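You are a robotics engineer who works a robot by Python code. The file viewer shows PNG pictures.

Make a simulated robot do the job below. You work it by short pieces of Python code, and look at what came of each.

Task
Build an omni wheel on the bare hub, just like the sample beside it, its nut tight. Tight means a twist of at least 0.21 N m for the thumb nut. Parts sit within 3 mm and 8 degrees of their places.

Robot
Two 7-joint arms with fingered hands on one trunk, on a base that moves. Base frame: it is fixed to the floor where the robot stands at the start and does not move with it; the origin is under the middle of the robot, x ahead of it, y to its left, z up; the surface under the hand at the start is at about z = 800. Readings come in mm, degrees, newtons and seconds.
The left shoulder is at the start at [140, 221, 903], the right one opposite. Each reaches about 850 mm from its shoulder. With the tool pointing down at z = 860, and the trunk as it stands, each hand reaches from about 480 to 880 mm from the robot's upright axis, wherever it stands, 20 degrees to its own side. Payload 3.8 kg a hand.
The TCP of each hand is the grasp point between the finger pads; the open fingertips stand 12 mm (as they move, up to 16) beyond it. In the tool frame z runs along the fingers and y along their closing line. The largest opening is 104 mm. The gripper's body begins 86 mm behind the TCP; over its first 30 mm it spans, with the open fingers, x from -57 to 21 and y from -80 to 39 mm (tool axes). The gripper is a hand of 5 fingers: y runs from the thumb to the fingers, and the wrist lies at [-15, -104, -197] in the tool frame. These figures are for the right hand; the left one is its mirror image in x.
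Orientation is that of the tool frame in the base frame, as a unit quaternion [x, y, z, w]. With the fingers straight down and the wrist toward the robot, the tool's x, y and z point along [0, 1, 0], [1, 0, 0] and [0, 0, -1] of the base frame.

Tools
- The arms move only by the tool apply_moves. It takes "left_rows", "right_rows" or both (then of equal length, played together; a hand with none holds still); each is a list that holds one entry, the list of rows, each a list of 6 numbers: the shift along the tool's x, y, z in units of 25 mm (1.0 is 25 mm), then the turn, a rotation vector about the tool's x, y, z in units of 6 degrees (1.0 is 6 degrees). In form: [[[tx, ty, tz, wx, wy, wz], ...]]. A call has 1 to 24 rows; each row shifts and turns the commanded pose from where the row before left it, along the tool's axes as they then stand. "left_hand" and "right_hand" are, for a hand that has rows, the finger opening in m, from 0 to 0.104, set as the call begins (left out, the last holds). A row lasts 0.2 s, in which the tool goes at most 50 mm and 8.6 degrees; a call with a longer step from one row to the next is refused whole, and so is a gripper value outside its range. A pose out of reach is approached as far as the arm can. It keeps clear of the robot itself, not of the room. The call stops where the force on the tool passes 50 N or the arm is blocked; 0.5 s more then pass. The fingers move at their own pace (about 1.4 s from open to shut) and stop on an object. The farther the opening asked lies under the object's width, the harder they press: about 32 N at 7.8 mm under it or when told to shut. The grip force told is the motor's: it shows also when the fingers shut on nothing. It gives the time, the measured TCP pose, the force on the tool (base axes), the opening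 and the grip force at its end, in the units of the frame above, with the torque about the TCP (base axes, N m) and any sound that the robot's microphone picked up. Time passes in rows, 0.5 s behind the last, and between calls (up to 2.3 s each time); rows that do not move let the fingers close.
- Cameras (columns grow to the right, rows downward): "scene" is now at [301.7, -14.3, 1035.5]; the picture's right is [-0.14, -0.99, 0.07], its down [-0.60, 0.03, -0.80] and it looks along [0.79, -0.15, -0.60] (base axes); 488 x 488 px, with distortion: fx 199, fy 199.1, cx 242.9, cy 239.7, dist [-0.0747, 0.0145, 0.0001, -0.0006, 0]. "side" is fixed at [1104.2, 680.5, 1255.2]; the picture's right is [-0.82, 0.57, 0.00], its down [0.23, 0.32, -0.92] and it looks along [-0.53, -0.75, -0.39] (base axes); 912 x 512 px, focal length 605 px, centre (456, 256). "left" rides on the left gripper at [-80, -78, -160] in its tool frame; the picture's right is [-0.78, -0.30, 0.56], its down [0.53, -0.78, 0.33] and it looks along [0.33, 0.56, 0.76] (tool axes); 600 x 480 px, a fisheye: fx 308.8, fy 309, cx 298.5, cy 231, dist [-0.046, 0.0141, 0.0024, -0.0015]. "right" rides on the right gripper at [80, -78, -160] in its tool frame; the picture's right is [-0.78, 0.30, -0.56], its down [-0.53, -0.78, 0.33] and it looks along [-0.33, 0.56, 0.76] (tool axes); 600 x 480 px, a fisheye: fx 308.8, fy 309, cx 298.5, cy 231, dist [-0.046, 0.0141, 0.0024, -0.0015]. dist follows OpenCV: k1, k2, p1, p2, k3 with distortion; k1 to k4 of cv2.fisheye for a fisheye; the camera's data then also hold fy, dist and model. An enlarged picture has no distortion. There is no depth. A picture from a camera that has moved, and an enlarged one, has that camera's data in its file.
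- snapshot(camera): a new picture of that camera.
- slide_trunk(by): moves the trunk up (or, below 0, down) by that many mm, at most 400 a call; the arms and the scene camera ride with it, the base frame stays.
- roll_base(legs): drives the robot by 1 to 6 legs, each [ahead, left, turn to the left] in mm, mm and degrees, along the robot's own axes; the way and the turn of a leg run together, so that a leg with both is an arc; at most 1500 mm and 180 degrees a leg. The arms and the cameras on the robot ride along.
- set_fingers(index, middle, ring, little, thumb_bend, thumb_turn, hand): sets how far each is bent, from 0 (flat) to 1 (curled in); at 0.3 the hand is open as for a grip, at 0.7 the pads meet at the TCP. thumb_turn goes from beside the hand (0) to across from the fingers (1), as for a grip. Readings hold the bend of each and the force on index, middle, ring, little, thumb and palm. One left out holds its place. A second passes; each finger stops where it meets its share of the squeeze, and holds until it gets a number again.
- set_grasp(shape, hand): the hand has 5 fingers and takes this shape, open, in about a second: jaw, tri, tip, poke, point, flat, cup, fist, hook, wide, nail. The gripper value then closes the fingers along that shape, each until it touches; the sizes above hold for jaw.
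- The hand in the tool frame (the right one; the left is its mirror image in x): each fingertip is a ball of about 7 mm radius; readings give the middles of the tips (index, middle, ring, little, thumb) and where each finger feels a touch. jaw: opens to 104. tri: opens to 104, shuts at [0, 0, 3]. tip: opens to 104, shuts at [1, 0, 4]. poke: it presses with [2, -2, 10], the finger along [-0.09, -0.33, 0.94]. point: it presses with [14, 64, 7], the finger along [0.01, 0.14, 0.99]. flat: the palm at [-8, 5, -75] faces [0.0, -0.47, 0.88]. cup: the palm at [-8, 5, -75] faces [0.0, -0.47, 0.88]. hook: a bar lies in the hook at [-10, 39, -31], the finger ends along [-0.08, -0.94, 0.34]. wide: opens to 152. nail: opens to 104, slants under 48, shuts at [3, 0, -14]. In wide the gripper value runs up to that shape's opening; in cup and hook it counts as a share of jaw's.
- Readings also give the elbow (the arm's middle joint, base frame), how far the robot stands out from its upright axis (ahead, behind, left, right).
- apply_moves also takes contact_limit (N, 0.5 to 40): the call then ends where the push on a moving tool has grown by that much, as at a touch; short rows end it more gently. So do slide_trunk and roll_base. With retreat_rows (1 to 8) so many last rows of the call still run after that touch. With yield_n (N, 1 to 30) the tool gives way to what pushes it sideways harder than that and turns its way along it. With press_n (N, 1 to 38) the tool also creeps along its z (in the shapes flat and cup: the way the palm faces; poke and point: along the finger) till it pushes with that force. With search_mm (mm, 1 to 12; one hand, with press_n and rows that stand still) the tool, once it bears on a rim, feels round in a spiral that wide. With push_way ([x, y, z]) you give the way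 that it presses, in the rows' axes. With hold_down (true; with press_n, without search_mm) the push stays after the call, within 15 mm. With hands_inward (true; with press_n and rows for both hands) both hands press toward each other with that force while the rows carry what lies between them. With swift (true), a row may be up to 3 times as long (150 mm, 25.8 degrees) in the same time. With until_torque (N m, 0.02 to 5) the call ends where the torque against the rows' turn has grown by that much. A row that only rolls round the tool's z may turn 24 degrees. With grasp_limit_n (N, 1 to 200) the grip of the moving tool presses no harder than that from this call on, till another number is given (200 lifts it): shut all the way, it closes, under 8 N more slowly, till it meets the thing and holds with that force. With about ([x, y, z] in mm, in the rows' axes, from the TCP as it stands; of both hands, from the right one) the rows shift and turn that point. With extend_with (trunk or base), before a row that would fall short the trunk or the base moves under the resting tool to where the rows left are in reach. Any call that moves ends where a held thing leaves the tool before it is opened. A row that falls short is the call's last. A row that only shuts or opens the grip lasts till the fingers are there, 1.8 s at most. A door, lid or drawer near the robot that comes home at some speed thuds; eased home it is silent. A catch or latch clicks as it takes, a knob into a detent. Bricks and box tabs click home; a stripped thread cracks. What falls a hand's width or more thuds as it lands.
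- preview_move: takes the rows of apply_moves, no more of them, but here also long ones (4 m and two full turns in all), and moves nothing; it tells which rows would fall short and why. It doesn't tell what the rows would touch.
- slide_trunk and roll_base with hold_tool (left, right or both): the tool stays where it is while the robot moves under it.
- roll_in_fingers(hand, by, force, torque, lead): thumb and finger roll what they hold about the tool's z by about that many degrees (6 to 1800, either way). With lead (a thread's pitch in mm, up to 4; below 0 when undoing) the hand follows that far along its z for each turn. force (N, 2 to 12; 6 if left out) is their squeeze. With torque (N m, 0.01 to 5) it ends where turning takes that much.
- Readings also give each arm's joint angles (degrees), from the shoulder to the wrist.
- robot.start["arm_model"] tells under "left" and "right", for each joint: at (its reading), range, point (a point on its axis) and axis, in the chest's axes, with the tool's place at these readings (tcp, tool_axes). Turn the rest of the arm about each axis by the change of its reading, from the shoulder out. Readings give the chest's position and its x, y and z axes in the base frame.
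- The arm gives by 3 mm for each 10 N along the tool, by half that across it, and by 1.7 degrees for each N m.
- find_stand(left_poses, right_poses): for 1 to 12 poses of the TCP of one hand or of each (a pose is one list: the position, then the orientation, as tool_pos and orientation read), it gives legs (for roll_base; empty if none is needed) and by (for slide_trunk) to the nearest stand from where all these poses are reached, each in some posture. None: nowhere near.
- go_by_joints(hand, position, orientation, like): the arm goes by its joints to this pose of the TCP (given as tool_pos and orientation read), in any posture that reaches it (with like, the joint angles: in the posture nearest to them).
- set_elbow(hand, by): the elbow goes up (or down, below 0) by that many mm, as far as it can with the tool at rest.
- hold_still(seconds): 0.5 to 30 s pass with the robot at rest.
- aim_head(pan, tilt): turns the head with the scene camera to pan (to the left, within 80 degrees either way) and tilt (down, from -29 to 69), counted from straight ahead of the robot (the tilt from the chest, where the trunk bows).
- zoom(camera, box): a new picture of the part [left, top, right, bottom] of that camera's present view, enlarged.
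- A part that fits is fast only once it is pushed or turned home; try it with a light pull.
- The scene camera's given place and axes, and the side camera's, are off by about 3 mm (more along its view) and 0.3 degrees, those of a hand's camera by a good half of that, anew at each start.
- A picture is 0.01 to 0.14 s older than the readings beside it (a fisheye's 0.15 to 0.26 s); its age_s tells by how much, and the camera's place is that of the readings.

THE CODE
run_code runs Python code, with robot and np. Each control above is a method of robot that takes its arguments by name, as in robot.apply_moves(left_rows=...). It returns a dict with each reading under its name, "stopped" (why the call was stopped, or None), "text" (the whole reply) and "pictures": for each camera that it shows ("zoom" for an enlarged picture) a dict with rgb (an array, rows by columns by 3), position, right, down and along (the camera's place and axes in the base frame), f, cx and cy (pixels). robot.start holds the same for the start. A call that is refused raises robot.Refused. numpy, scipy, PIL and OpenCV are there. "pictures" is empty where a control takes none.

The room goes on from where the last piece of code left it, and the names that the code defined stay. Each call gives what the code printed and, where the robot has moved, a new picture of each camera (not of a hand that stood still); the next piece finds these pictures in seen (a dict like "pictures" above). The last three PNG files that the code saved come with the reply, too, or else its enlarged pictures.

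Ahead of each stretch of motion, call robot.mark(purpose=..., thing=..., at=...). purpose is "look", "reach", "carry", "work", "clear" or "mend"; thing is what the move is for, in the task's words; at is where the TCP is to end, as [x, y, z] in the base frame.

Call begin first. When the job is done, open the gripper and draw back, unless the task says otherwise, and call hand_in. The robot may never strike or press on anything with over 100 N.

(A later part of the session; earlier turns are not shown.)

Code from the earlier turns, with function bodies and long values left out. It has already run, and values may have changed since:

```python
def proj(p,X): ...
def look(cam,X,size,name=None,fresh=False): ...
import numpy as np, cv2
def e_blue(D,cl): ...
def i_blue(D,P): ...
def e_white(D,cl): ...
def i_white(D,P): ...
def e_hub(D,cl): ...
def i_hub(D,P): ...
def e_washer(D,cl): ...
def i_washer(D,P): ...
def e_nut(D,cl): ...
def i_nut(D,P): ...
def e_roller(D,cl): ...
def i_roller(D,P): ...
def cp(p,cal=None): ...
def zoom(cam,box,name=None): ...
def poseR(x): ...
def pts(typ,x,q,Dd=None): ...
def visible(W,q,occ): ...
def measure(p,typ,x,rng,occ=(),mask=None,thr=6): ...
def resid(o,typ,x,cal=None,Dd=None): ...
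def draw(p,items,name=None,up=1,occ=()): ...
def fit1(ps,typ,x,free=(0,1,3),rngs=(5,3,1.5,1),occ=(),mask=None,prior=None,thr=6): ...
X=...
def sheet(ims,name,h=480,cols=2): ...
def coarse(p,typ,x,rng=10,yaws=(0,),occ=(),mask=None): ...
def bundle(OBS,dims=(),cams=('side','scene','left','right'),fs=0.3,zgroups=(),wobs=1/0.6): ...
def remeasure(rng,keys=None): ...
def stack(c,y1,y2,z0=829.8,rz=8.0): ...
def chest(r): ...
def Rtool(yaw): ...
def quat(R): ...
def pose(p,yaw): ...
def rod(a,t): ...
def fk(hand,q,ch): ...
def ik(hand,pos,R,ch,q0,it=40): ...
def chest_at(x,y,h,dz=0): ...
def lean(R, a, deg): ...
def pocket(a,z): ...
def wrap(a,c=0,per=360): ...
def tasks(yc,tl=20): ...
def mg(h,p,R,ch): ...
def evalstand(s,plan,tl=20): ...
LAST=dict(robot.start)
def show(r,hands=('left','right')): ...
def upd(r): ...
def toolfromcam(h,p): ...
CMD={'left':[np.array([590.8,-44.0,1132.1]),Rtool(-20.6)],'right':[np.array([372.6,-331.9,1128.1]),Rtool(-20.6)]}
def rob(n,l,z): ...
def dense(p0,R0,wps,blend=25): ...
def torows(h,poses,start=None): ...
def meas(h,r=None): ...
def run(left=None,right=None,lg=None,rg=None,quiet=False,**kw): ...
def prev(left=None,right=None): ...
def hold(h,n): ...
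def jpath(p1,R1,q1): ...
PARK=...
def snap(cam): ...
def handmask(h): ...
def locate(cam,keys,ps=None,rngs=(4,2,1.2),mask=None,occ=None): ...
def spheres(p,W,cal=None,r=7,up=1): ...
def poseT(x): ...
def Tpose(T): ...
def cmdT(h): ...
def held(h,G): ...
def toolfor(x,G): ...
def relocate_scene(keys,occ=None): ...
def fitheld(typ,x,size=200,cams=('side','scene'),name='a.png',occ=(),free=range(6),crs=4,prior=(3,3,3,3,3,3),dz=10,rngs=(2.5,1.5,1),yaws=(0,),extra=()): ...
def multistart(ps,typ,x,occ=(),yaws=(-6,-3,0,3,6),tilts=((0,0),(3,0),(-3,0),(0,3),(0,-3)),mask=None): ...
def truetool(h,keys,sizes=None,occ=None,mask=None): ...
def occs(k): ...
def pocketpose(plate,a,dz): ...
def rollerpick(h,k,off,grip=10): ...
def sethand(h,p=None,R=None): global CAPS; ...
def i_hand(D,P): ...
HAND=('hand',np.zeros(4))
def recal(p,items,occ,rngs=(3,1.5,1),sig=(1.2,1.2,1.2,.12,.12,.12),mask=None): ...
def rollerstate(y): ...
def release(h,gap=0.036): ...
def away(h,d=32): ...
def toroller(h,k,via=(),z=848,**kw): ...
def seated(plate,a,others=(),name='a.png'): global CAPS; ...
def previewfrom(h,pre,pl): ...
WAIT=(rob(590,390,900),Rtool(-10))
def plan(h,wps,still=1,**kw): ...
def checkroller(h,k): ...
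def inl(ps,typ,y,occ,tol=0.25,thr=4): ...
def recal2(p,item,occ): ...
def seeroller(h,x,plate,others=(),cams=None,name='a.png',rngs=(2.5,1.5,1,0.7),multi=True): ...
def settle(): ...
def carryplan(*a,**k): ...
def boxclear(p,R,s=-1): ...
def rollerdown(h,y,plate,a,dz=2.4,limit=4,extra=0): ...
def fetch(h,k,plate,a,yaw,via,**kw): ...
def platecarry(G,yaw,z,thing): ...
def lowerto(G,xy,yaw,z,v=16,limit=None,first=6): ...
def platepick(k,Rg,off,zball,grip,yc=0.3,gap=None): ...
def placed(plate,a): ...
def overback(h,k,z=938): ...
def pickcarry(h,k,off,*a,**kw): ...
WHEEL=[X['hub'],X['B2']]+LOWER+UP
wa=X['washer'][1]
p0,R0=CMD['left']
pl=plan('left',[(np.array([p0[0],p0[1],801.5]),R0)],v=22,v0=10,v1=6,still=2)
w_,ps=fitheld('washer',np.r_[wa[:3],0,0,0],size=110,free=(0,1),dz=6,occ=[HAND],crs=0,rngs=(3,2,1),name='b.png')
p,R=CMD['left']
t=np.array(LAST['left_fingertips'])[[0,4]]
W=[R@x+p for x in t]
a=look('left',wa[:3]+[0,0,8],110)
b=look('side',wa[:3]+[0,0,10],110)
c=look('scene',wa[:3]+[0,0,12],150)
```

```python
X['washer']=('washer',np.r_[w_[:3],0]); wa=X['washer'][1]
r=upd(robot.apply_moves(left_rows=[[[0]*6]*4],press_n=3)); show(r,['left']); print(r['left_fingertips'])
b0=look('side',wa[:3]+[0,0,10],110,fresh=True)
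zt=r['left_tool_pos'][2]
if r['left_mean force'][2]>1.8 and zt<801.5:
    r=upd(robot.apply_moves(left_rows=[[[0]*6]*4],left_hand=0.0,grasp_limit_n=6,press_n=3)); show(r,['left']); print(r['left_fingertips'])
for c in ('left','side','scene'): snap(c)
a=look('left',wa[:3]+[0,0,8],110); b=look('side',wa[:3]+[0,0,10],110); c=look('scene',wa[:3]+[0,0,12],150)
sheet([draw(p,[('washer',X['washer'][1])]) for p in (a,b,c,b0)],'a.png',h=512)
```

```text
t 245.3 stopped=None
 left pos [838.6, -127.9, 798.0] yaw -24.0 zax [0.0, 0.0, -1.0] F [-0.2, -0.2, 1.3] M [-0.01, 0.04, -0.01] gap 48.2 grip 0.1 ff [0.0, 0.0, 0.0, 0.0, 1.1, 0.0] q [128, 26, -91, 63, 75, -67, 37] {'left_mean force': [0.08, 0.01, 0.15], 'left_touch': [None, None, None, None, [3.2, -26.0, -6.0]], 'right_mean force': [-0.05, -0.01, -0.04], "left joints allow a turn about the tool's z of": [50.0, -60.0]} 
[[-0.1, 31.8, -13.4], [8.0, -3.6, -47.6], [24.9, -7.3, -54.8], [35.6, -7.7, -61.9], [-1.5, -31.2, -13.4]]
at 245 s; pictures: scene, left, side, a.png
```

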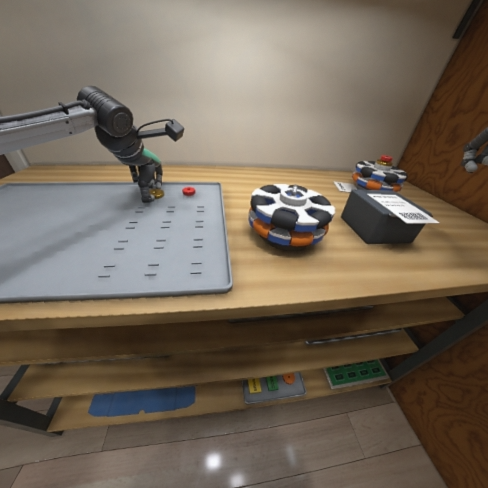

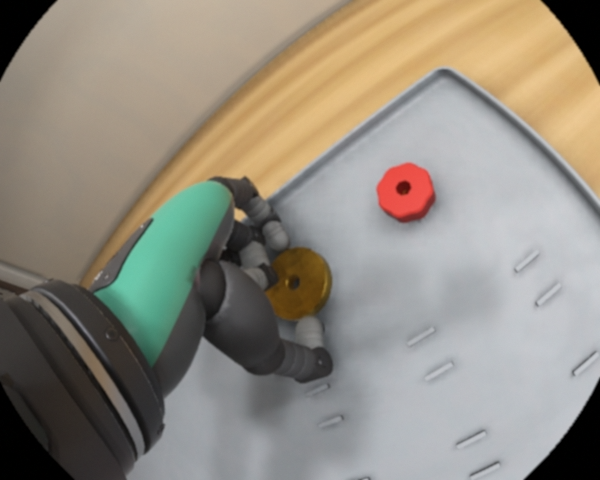

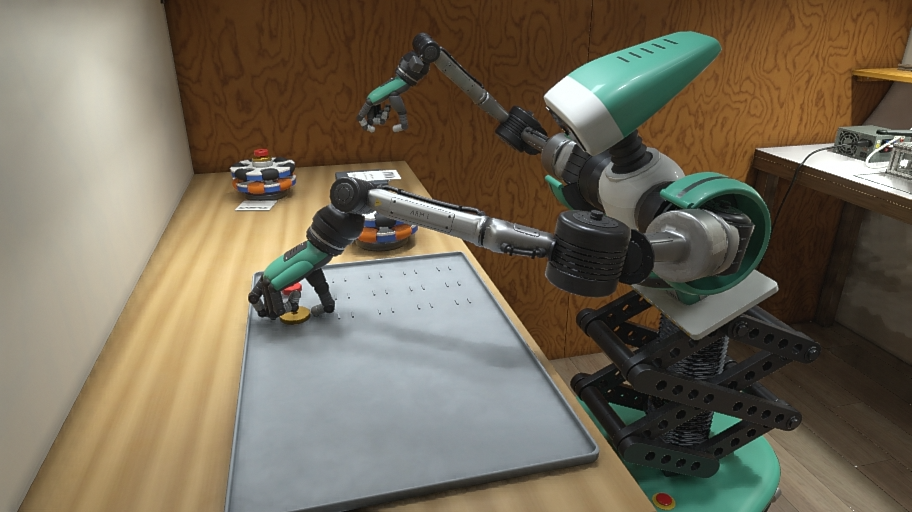

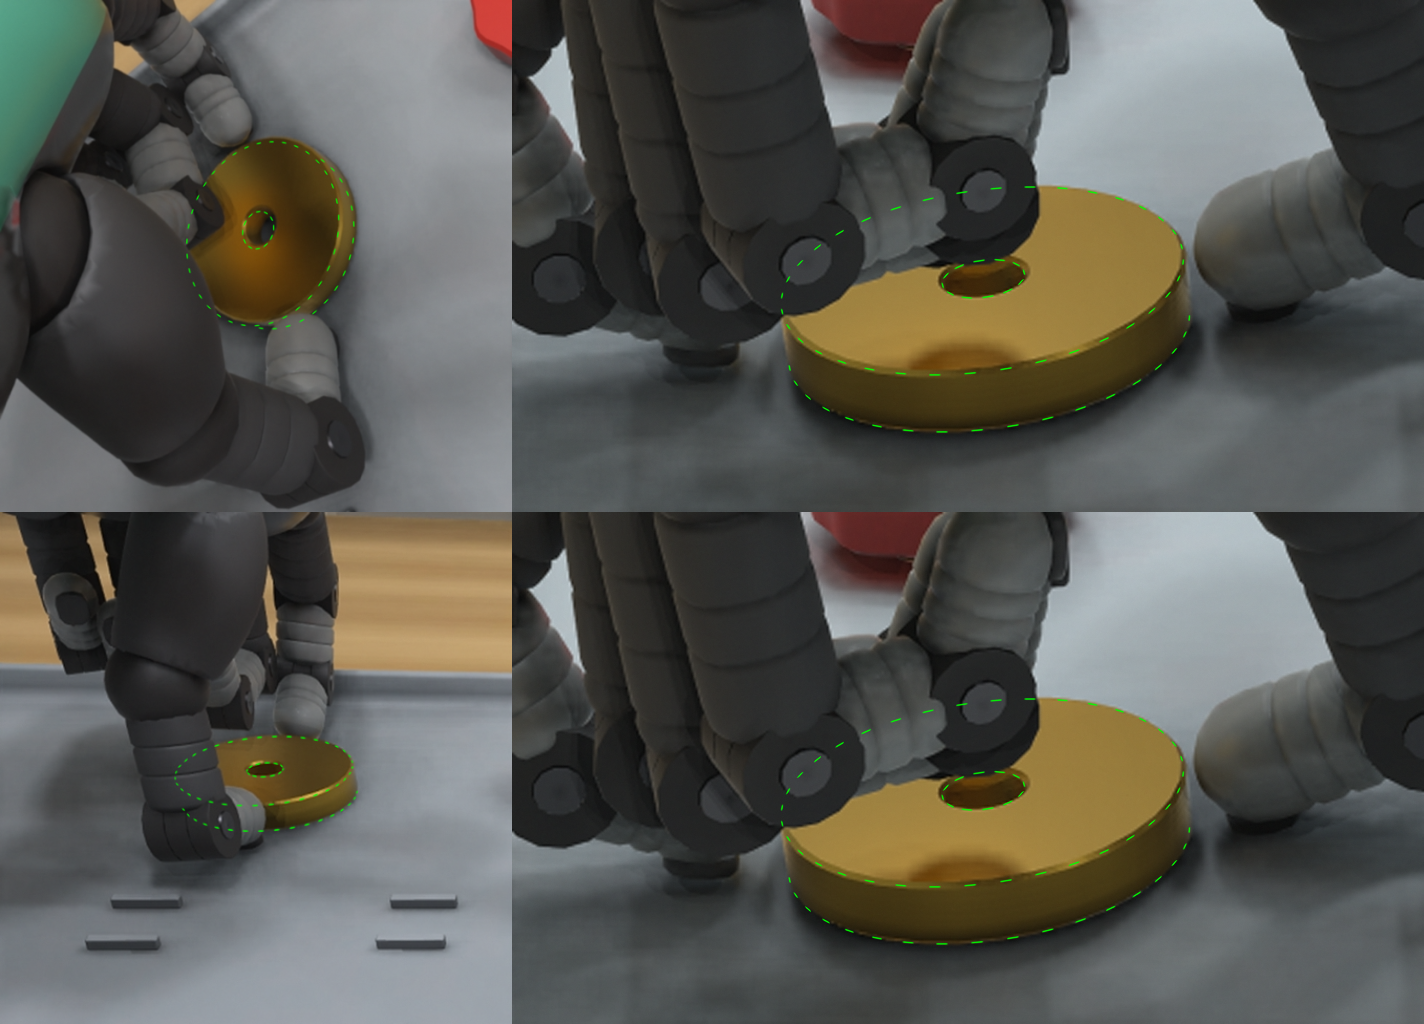

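```python
r=upd(robot.apply_moves(left_rows=[[[0]*6]*3],press_n=4)); show(r,['left']); print(r['left_fingertips'])
b0=look('side',wa[:3]+[0,0,10],110,fresh=True)
if r['left_force'][2]>1.8:
    r=upd(robot.apply_moves(left_rows=[[[0]*6]*4],left_hand=0.0,grasp_limit_n=6,press_n=4)); show(r,['left']); print(r['left_fingertips'])
for c in ('left','side','scene'): snap(c)
a=look('left',wa[:3]+[0,0,8],110); b=look('side',wa[:3]+[0,0,10],110); c=look('scene',wa[:3]+[0,0,12],150)
sheet([draw(p,[('washer',X['washer'][1])]) for p in (a,b,c,b0)],'a.png',h=512)
```

```text
t 246.3 stopped=None
 left pos [838.5, -128.7, 798.5] yaw -24.0 zax [-0.001, 0.002, -1.0] F [0.6, 0.9, 4.1] M [0.07, 0.1, -0.02] gap 48.2 grip 0.1 ff [0.4, 0.0, 0.0, 0.0, 4.3, 0.0] q [128, 26, -91, 63, 75, -67, 37] {'left_mean force': [-0.39, 0.35, 3.57], 'left_touch': [[-4.3, 29.4, -5.6], None, None, None, [3.0, -25.7, -5.4]], 'right_mean force': [0.05, -0.11, -0.15], "left joints allow a turn about the tool's z of": [50.0, -60.0]} 
[[-0.1, 31.8, -13.4], [8.0, -3.6, -47.6], [24.9, -7.3, -54.8], [35.6, -7.7, -61.9], [0.5, -31.8, -13.8]]
t 247.6 stopped=None
 left pos [838.5, -128.3, 796.7] yaw -23.8 zax [0.004, 0.001, -1.0] F [0.1, 0.8, 3.8] M [-0.03, -0.07, 0.02] gap 42.2 grip 5.9 ff [7.9, 0.0, 0.0, 0.1, 6.2, 0.0] q [128, 26, -91, 64, 74, -67, 37] {'left_mean force': [0.32, 0.46, 3.08], 'left_touch': [[-2.5, 23.5, -11.1], None, None, None, [-2.2, -23.1, -13.7]], 'right_mean force': [-0.03, -0.24, 0.17], "left joints allow a turn about the tool's z of": [60.0, -60.0]} 
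[[-1.6, 27.4, -15.2], [8.2, -3.6, -52.7], [25.2, -7.0, -60.8], [35.3, -7.1, -67.2], [-0.6, -28.5, -15.4]]
at 248 s; pictures: scene, left, side, a.png
```

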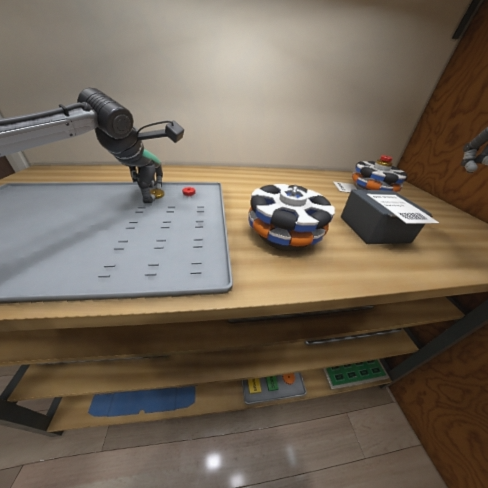

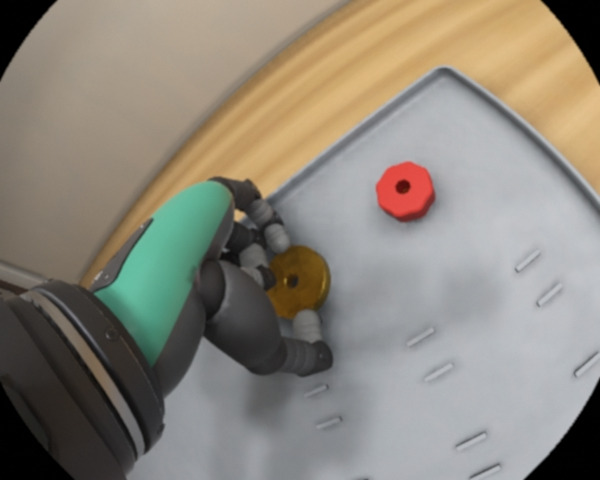

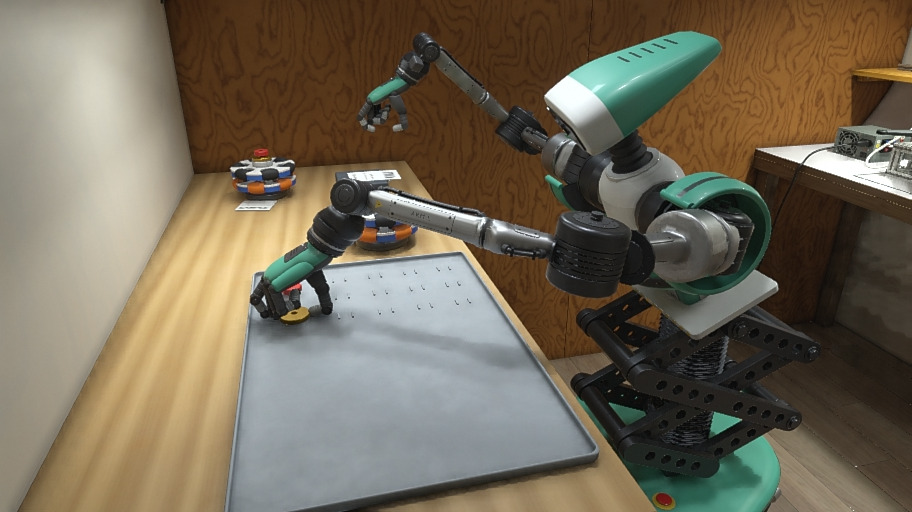

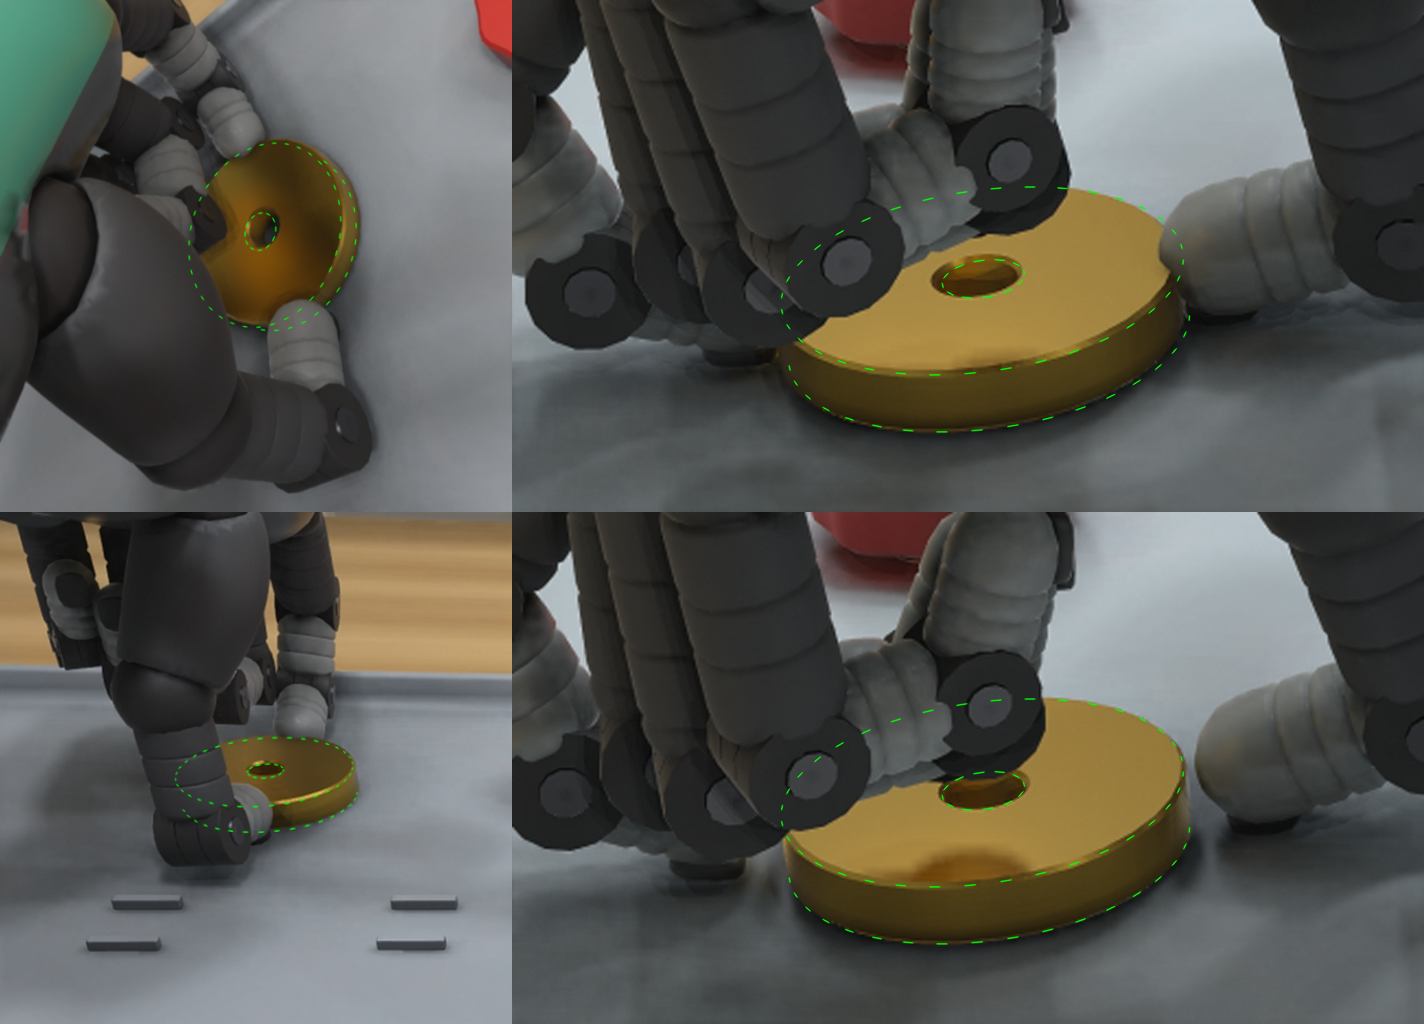

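```python
CMD['left']=[np.array([840.0,-128.7,795.5]),Rtool(-24)]
robot.mark(purpose='carry',thing='brass washer',at=[575.9,-334.3,882])
p0,R0=CMD['left']
pl=[(p0+[0,0,d],R0) for d in (3,9,16,16)]
r=run(left=pl); print(r['left_fingertips'], r.get('left_touch'))
sethand('left')
for c in ('left','side','scene'): snap(c)
c0=wa[:3]+[0,0,20]
a=look('left',c0,110); b=look('side',c0,110); c=look('scene',c0,150)
sheet([draw(p,[('washer',X['washer'][1])]) for p in (a,b,c)],'a.png',h=512)
```

```text
t 248.6 stopped=None
 left pos [839.7, -127.7, 809.3] yaw -23.9 zax [0.0, 0.0, -1.0] F [0.3, 0.3, -0.3] M [0.01, -0.04, 0.0] gap 41.5 grip 5.8 ff [4.9, 0.1, 0.0, 0.0, 4.8, 0.0] q [128, 26, -90, 62, 75, -68, 36] {'left_touch': [[0.4, 23.2, -13.6], None, None, None, [-1.9, -22.0, -15.3]], "left joints allow a turn about the tool's z of": [50.0, -60.0]} 
   left rows 4 meas-cmd [-0.3  1.  -2.2] [0.   0.   0.08] tips [[-0.9, 27.8, -13.3], [7.7, -3.0, -57.5], [-0.6, -28.5, -15.4]]
[[-0.9, 27.8, -13.3], [7.7, -3.0, -57.5], [24.5, -5.1, -65.4], [36.5, -6.3, -70.7], [-0.6, -28.5, -15.4]] [[0.4, 23.2, -13.6], None, None, None, [-1.9, -22.0, -15.3]]
at 249 s; pictures: scene, left, side, a.png
```

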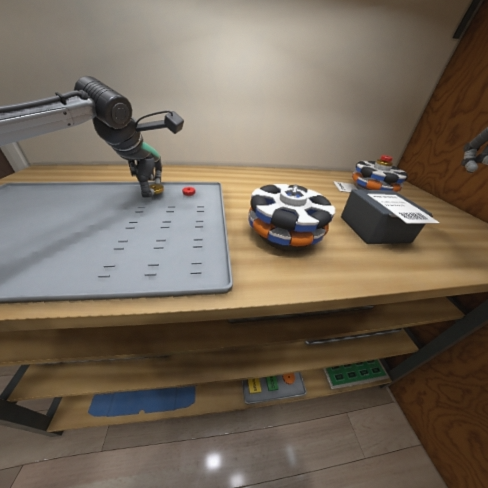

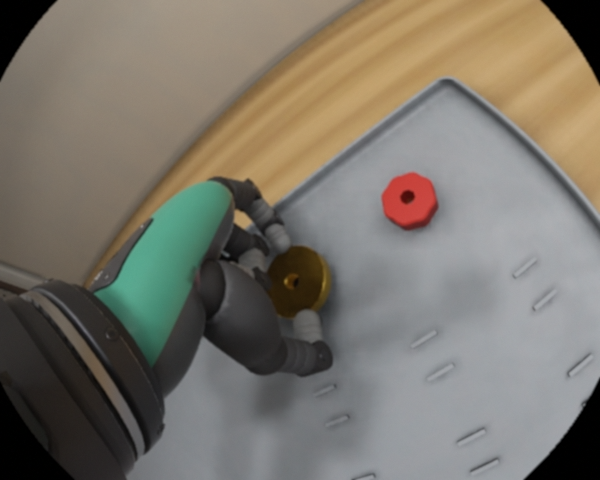

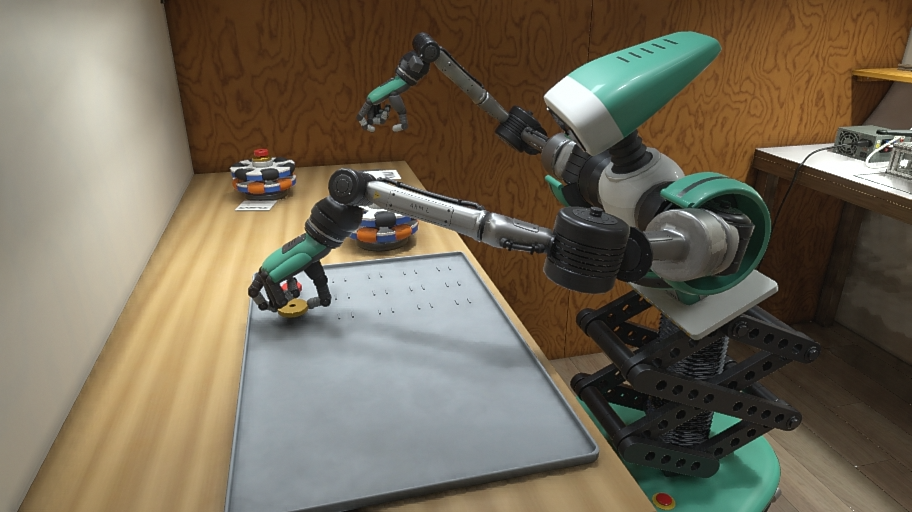

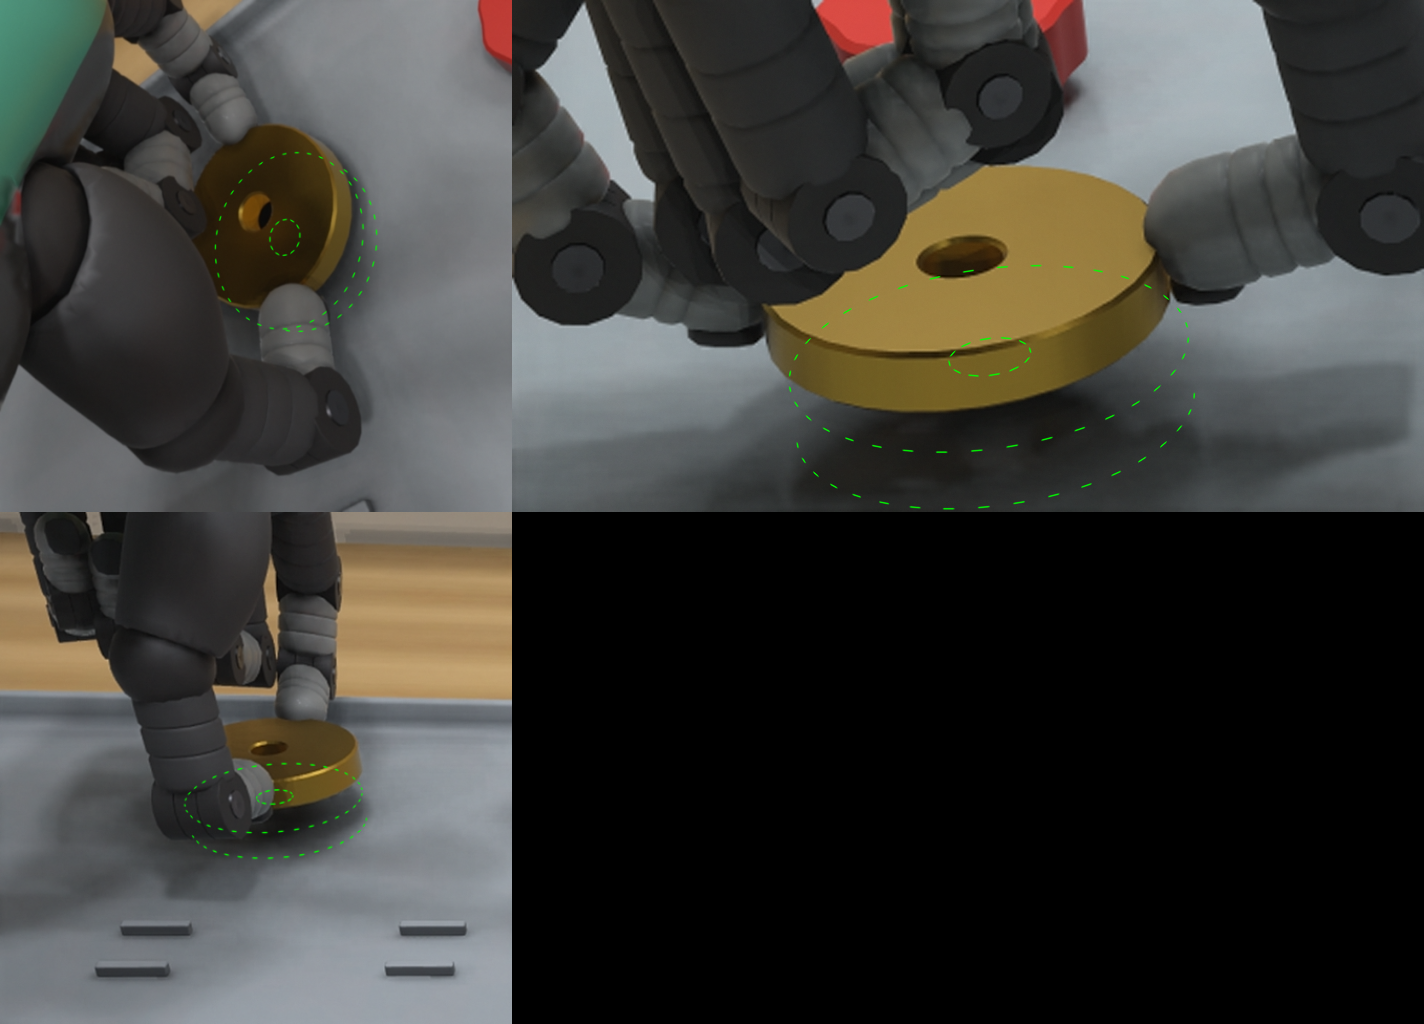

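```python
CMD['left'][0]=np.array([840.0,-128.7,809.0]); sethand('left')
pt,Rt,_,_=truetool('left',['nut'],occ=[])
w1,ps=fitheld('washer',np.array([839.5,-127,816,0,0,0.]),size=110,free=(0,1,2,4,5),dz=6,occ=[HAND],crs=3,rngs=(3,2,1),name='b.png',prior=(5,5,5,5,10,10))
print(PARK,WAIT)
```

```text
left true-cmd [ 0.45 -0.42 -1.4 ] [ 0.06 -0.08  0.09] fit 64 0.26
washer at [ 839.91 -128.83  817.08    0.     -0.57    0.73] vs expected [ 0.41 -1.83  1.08  0.   -0.57  0.73] [(24, 0.09), (33, 0.19)]
(array([ 411.23, -608.28,  950.  ]), array([[ 0.57,  0.82,  0.  ],
       [ 0.82, -0.57,  0.  ],
       [ 0.  ,  0.  , -1.  ]])) (array([741.89, 186.18, 900.  ]), array([[ 0.17,  0.98,  0.  ],
       [ 0.98, -0.17,  0.  ],
       [ 0.  ,  0.  , -1.  ]]))
at 249 s; pictures: b.png
```

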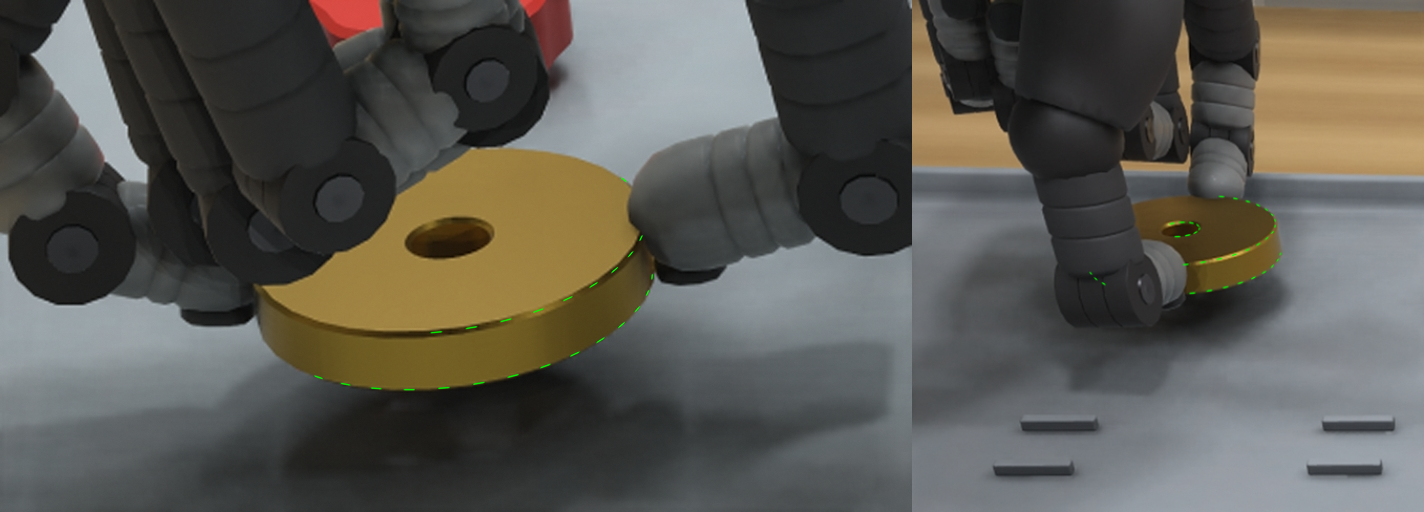

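```python
Gw=np.linalg.inv(cmdT('left'))@poseT(w1)
H=np.array([575.9,-334.3])
pt,Rt=toolfor([*H,911,-8,0,0],Gw); p0,R0=CMD['left']; u=(pt-p0); u[2]=0; u/=np.linalg.norm(u)
print(pt,np.degrees(np.arctan2(Rt[1,1],Rt[0,1])))
pl=plan('left',[(p0+[0,0,22],R0,10),(p0+u*70+[0,0,68],R0,40),(pt-u*150+[0,0,12],Rt,60),(pt-u*25+[0,0,11],Rt,15),(pt,Rt)],v=32,v0=6,v1=5,still=2)
rr=prev(pl[:-1][::2]+[pl[-1]])
if 'every row' in rr['text']:
    robot.mark(purpose='carry',thing='brass washer',at=[576,-334,882])
    r=run(left=pl); sethand('left')
    x=held('left',Gw)
    w2,ps=fitheld('washer',x,size=110,free=(0,1,2,4,5),dz=0,occ=[HAND]+WHEEL,crs=3,rngs=(2.5,1.5,1),name='b.png',prior=(5,5,5,5,10,10))
```

```text
[ 576.12 -334.12  902.92] -32.003113088548304
9 every row is in reach
left fingertips at the last pose, as now bent (base frame): [[598.0, -350.0, 918.0], [576.0, -326.0, 962.0], [583.0, -311.0, 970.0], [589.0, -300.0, 976.0], [551.0, -320.0, 919.0]]
t 251.9 stopped=None
 left pos [573.8, -335.3, 905.8] yaw -31.7 zax [0.013, 0.01, -1.0] F [-0.9, -0.8, 0.7] M [-0.01, 0.03, 0.0] gap 41.6 grip 6.5 ff [4.8, 0.0, 0.0, 0.0, 4.8, 0.0] q [143, -3, -86, 68, 79, -84, 61] {'left_mean force': [-0.25, 0.04, -1.36], 'left_touch': [[0.1, 23.8, -14.0], None, None, None, [-1.7, -21.9, -15.1]], 'right_mean force': [0.3, 0.03, 0.23], "left joints allow a turn about the tool's z of": [90.0, -30.0]} 
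   left rows 16 meas-cmd [-2.32 -1.18  2.88] [0.08 0.06 0.31] tips [[-0.9, 27.8, -13.3], [7.7, -3.0, -57.5], [-0.6, -28.5, -15.4]]
washer at [ 574.56 -335.47  912.19   -8.      0.12    0.83] vs expected [-1.34 -1.17  1.19  0.    0.12  0.83] [(27, 0.1), (28, 0.22)]
at 252 s; pictures: scene, left, side, b.png
```

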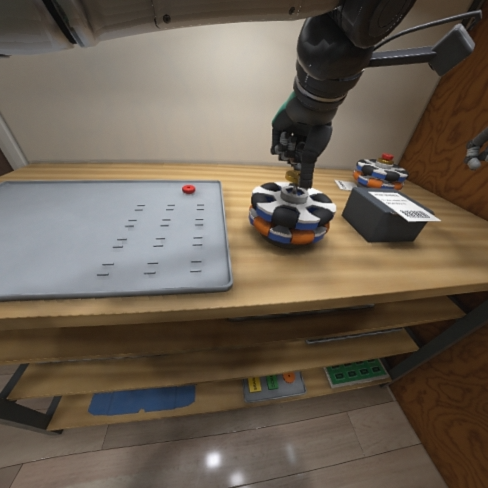

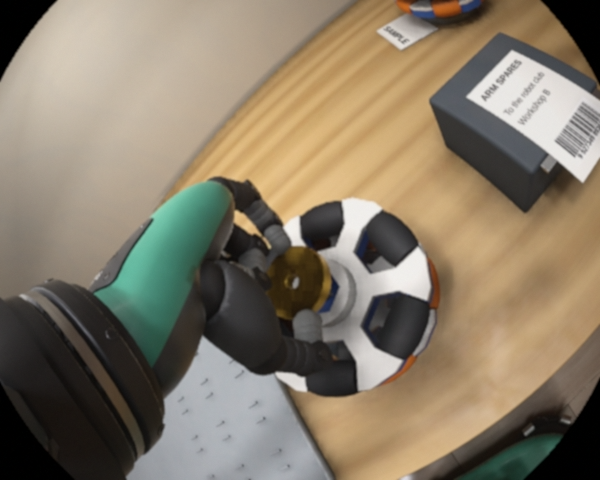

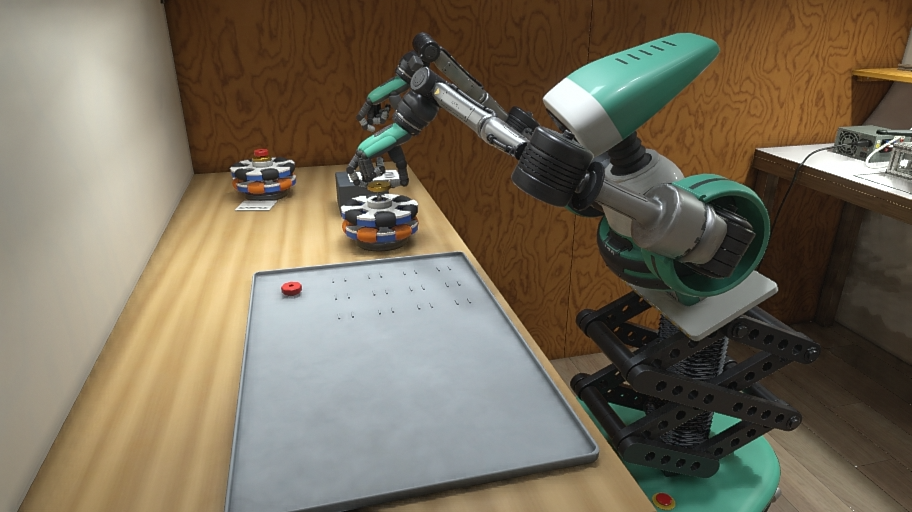

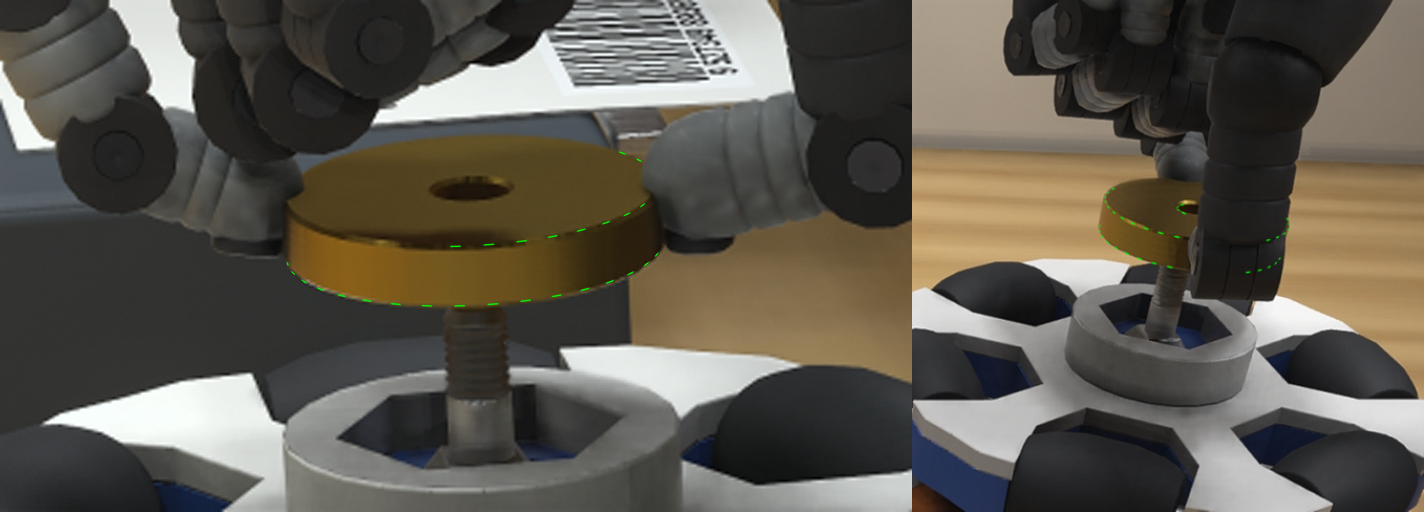

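```python
def threadoverlay(p,zs=(884,905.6),r=4,extra=()):
    im=draw(p,list(extra),occ=[]) if extra else p['rgb'].copy(); q=cp(p)
    d=np.r_[H,0]-q['position']; d[2]=0; d/=np.linalg.norm(d); a=np.array([-d[1],d[0],0])
    sc=im.shape[1]/p['rgb'].shape[1]
    for s in (-1,1):
        P=np.array([np.r_[H,z]+s*r*a for z in np.arange(zs[0],zs[1]+.1,1.2)])
        for u in (proj(q,P)+.5)*sc-.5: cv2.circle(im,(int(u[0]*8),int(u[1]*8)),8,(255,0,255),-1,cv2.LINE_AA,3)
    return im
ps=[look(c,np.r_[H,902],s) for c,s in (('side',90),('scene',80))]
sheet([threadoverlay(p,extra=[('washer',w2)]) for p in ps],'a.png',h=600)
```

```text
at 252 s; pictures: a.png
```

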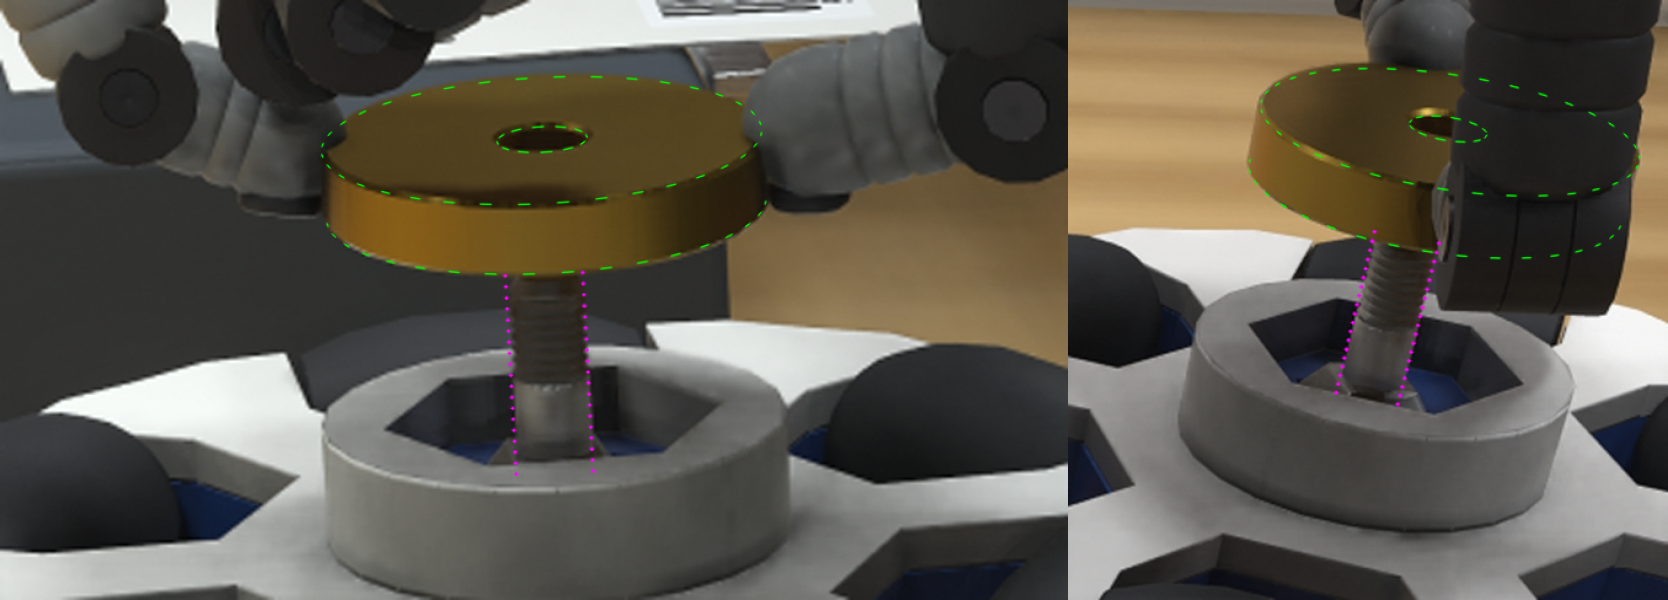

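```python
Gw=np.linalg.inv(cmdT('left'))@poseT(w2)
pt,Rt=toolfor([*H,907.8,-8,0,0],Gw); p0,R0=CMD['left']
r=run(left=[(p0+(pt-p0)*[.8,.8,.4],Rt),(pt,Rt),(pt,Rt)]); sethand('left')
x=held('left',Gw)
w3,ps=fitheld('washer',x,size=100,free=(0,1,2,4,5),dz=0,occ=[HAND]+WHEEL,crs=0,rngs=(2,1.5,1),name=None,prior=(5,5,5,5,10,10))
sheet([threadoverlay(p,extra=[('washer',w3)]) for p in ps],'a.png',h=600)
```

```text
t 253.2 stopped=None
 left pos [576.5, -332.4, 898.8] yaw -31.9 zax [0.025, 0.005, -1.0] F [0.8, 0.2, -1.9] M [-0.03, -0.01, 0.0] gap 41.6 grip 6.0 ff [4.7, 0.0, 0.1, 0.0, 4.9, 0.0] q [143, -2, -86, 70, 78, -84, 62] {'left_touch': [[0.9, 22.6, -14.0], None, None, None, [-1.8, -21.7, -15.0]], "left joints allow a turn about the tool's z of": [90.0, -30.0]} 
   left rows 3 meas-cmd [-1.09  0.57  0.25] [-0.08  0.21  0.15] tips [[-0.9, 27.8, -13.3], [7.7, -3.0, -57.5], [-0.6, -28.5, -15.4]]
washer at [ 576.16 -333.19  906.91   -8.      0.2     0.07] vs expected [ 0.26  1.11 -0.89  0.    0.2   0.07] [(26, 0.17), (32, 0.2)]
at 253 s; pictures: scene, left, side, a.png
```

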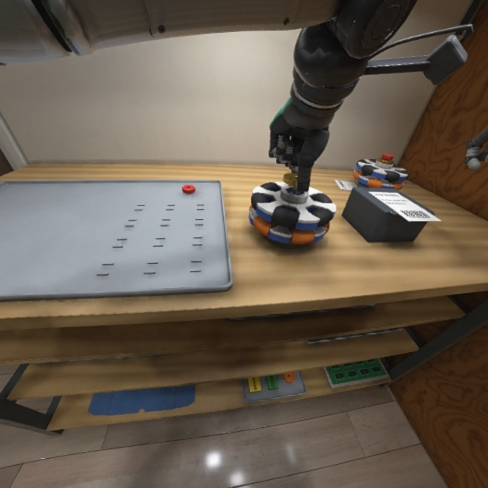

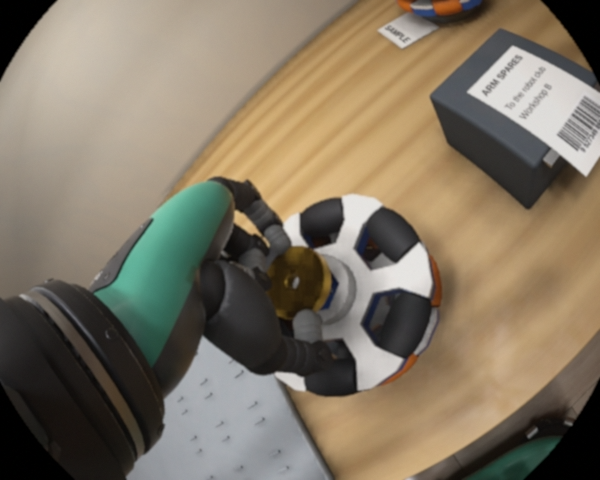

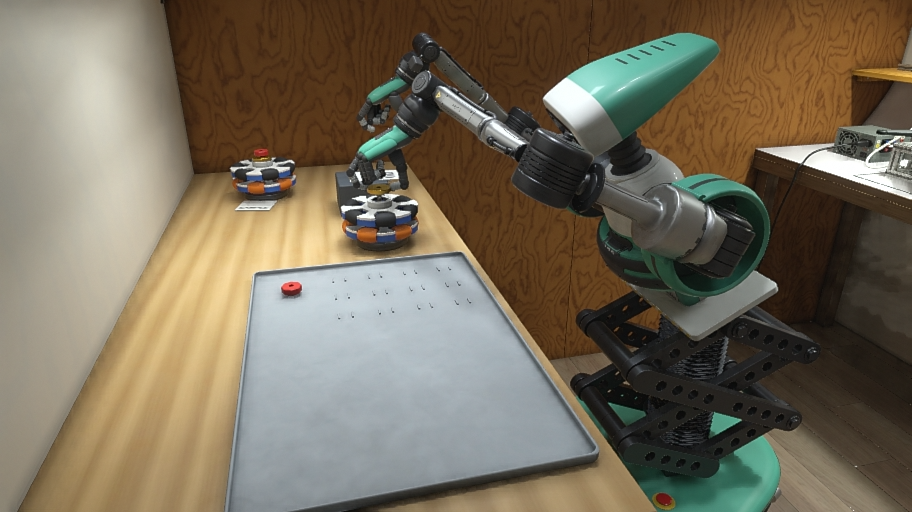

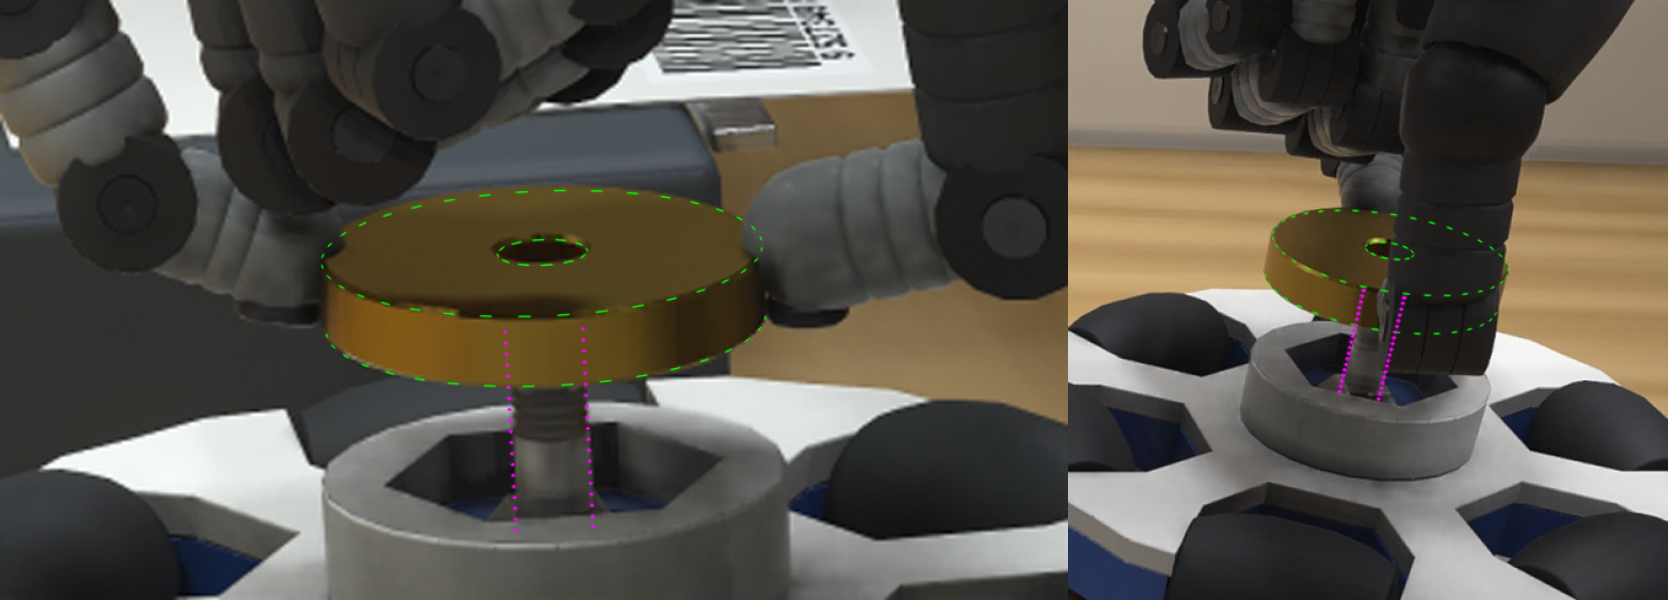

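```python
p0,R0=CMD['left']; d=np.array([-0.2,-0.9,0])
zs=[-0.3,-1.3,-2.8,-4.8,-7.8,-11,-13.5,-15.3,-16.5,-17.3,-17.3]
pl=[(p0+d+[0,0,z],R0) for z in zs]
r=run(left=pl,contact_limit=2.5); print(r['left_fingertips'],r.get('left_touch'))
if r['stopped']: CMD['left']=[np.r_[(p0+d)[:2],CMD['left'][0][2]],R0]
sethand('left')
x=np.r_[H,w3[2]+CMD['left'][0][2]-p0[2],-8,0,0]
w4,ps=fitheld('washer',x,size=100,free=(0,1,2,4,5),dz=3,occ=[HAND]+WHEEL,crs=2,rngs=(2,1.5,1),name=None,prior=(5,5,5,5,10,10))
sheet([threadoverlay(p,extra=[('washer',w4)]) for p in ps],'a.png',h=600)
```

```text
t 255.6 stopped=None
 left pos [576.6, -332.6, 882.8] yaw -31.9 zax [0.025, 0.005, -1.0] F [-1.7, -1.3, -0.7] M [0.03, 0.0, -0.01] gap 41.5 grip 6.0 ff [4.9, 0.1, 0.0, 0.1, 5.3, 0.1] q [141, -2, -87, 72, 77, -83, 64] {'left_touch': [[-1.7, 22.9, -14.6], None, None, None, [-1.5, -22.2, -15.3]], "left joints allow a turn about the tool's z of": [90.0, -40.0]} 
   left rows 11 meas-cmd [-0.79  1.27  1.55] [-0.08  0.21  0.15] tips [[-0.4, 27.5, -13.6], [7.7, -3.0, -57.5], [-0.6, -28.5, -15.4]]
[[-0.4, 27.5, -13.6], [7.7, -3.0, -57.5], [24.5, -5.1, -65.4], [36.5, -6.3, -70.7], [-0.6, -28.5, -15.4]] [[-1.7, 22.9, -14.6], None, None, None, [-1.5, -22.2, -15.3]]
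washer at [ 576.32 -334.19  890.22   -8.     -0.05    0.96] vs expected [ 0.42  0.11  0.61  0.   -0.05  0.96] [(25, 0.17), (27, 0.26)]
at 256 s; pictures: scene, left, side, a.png
```

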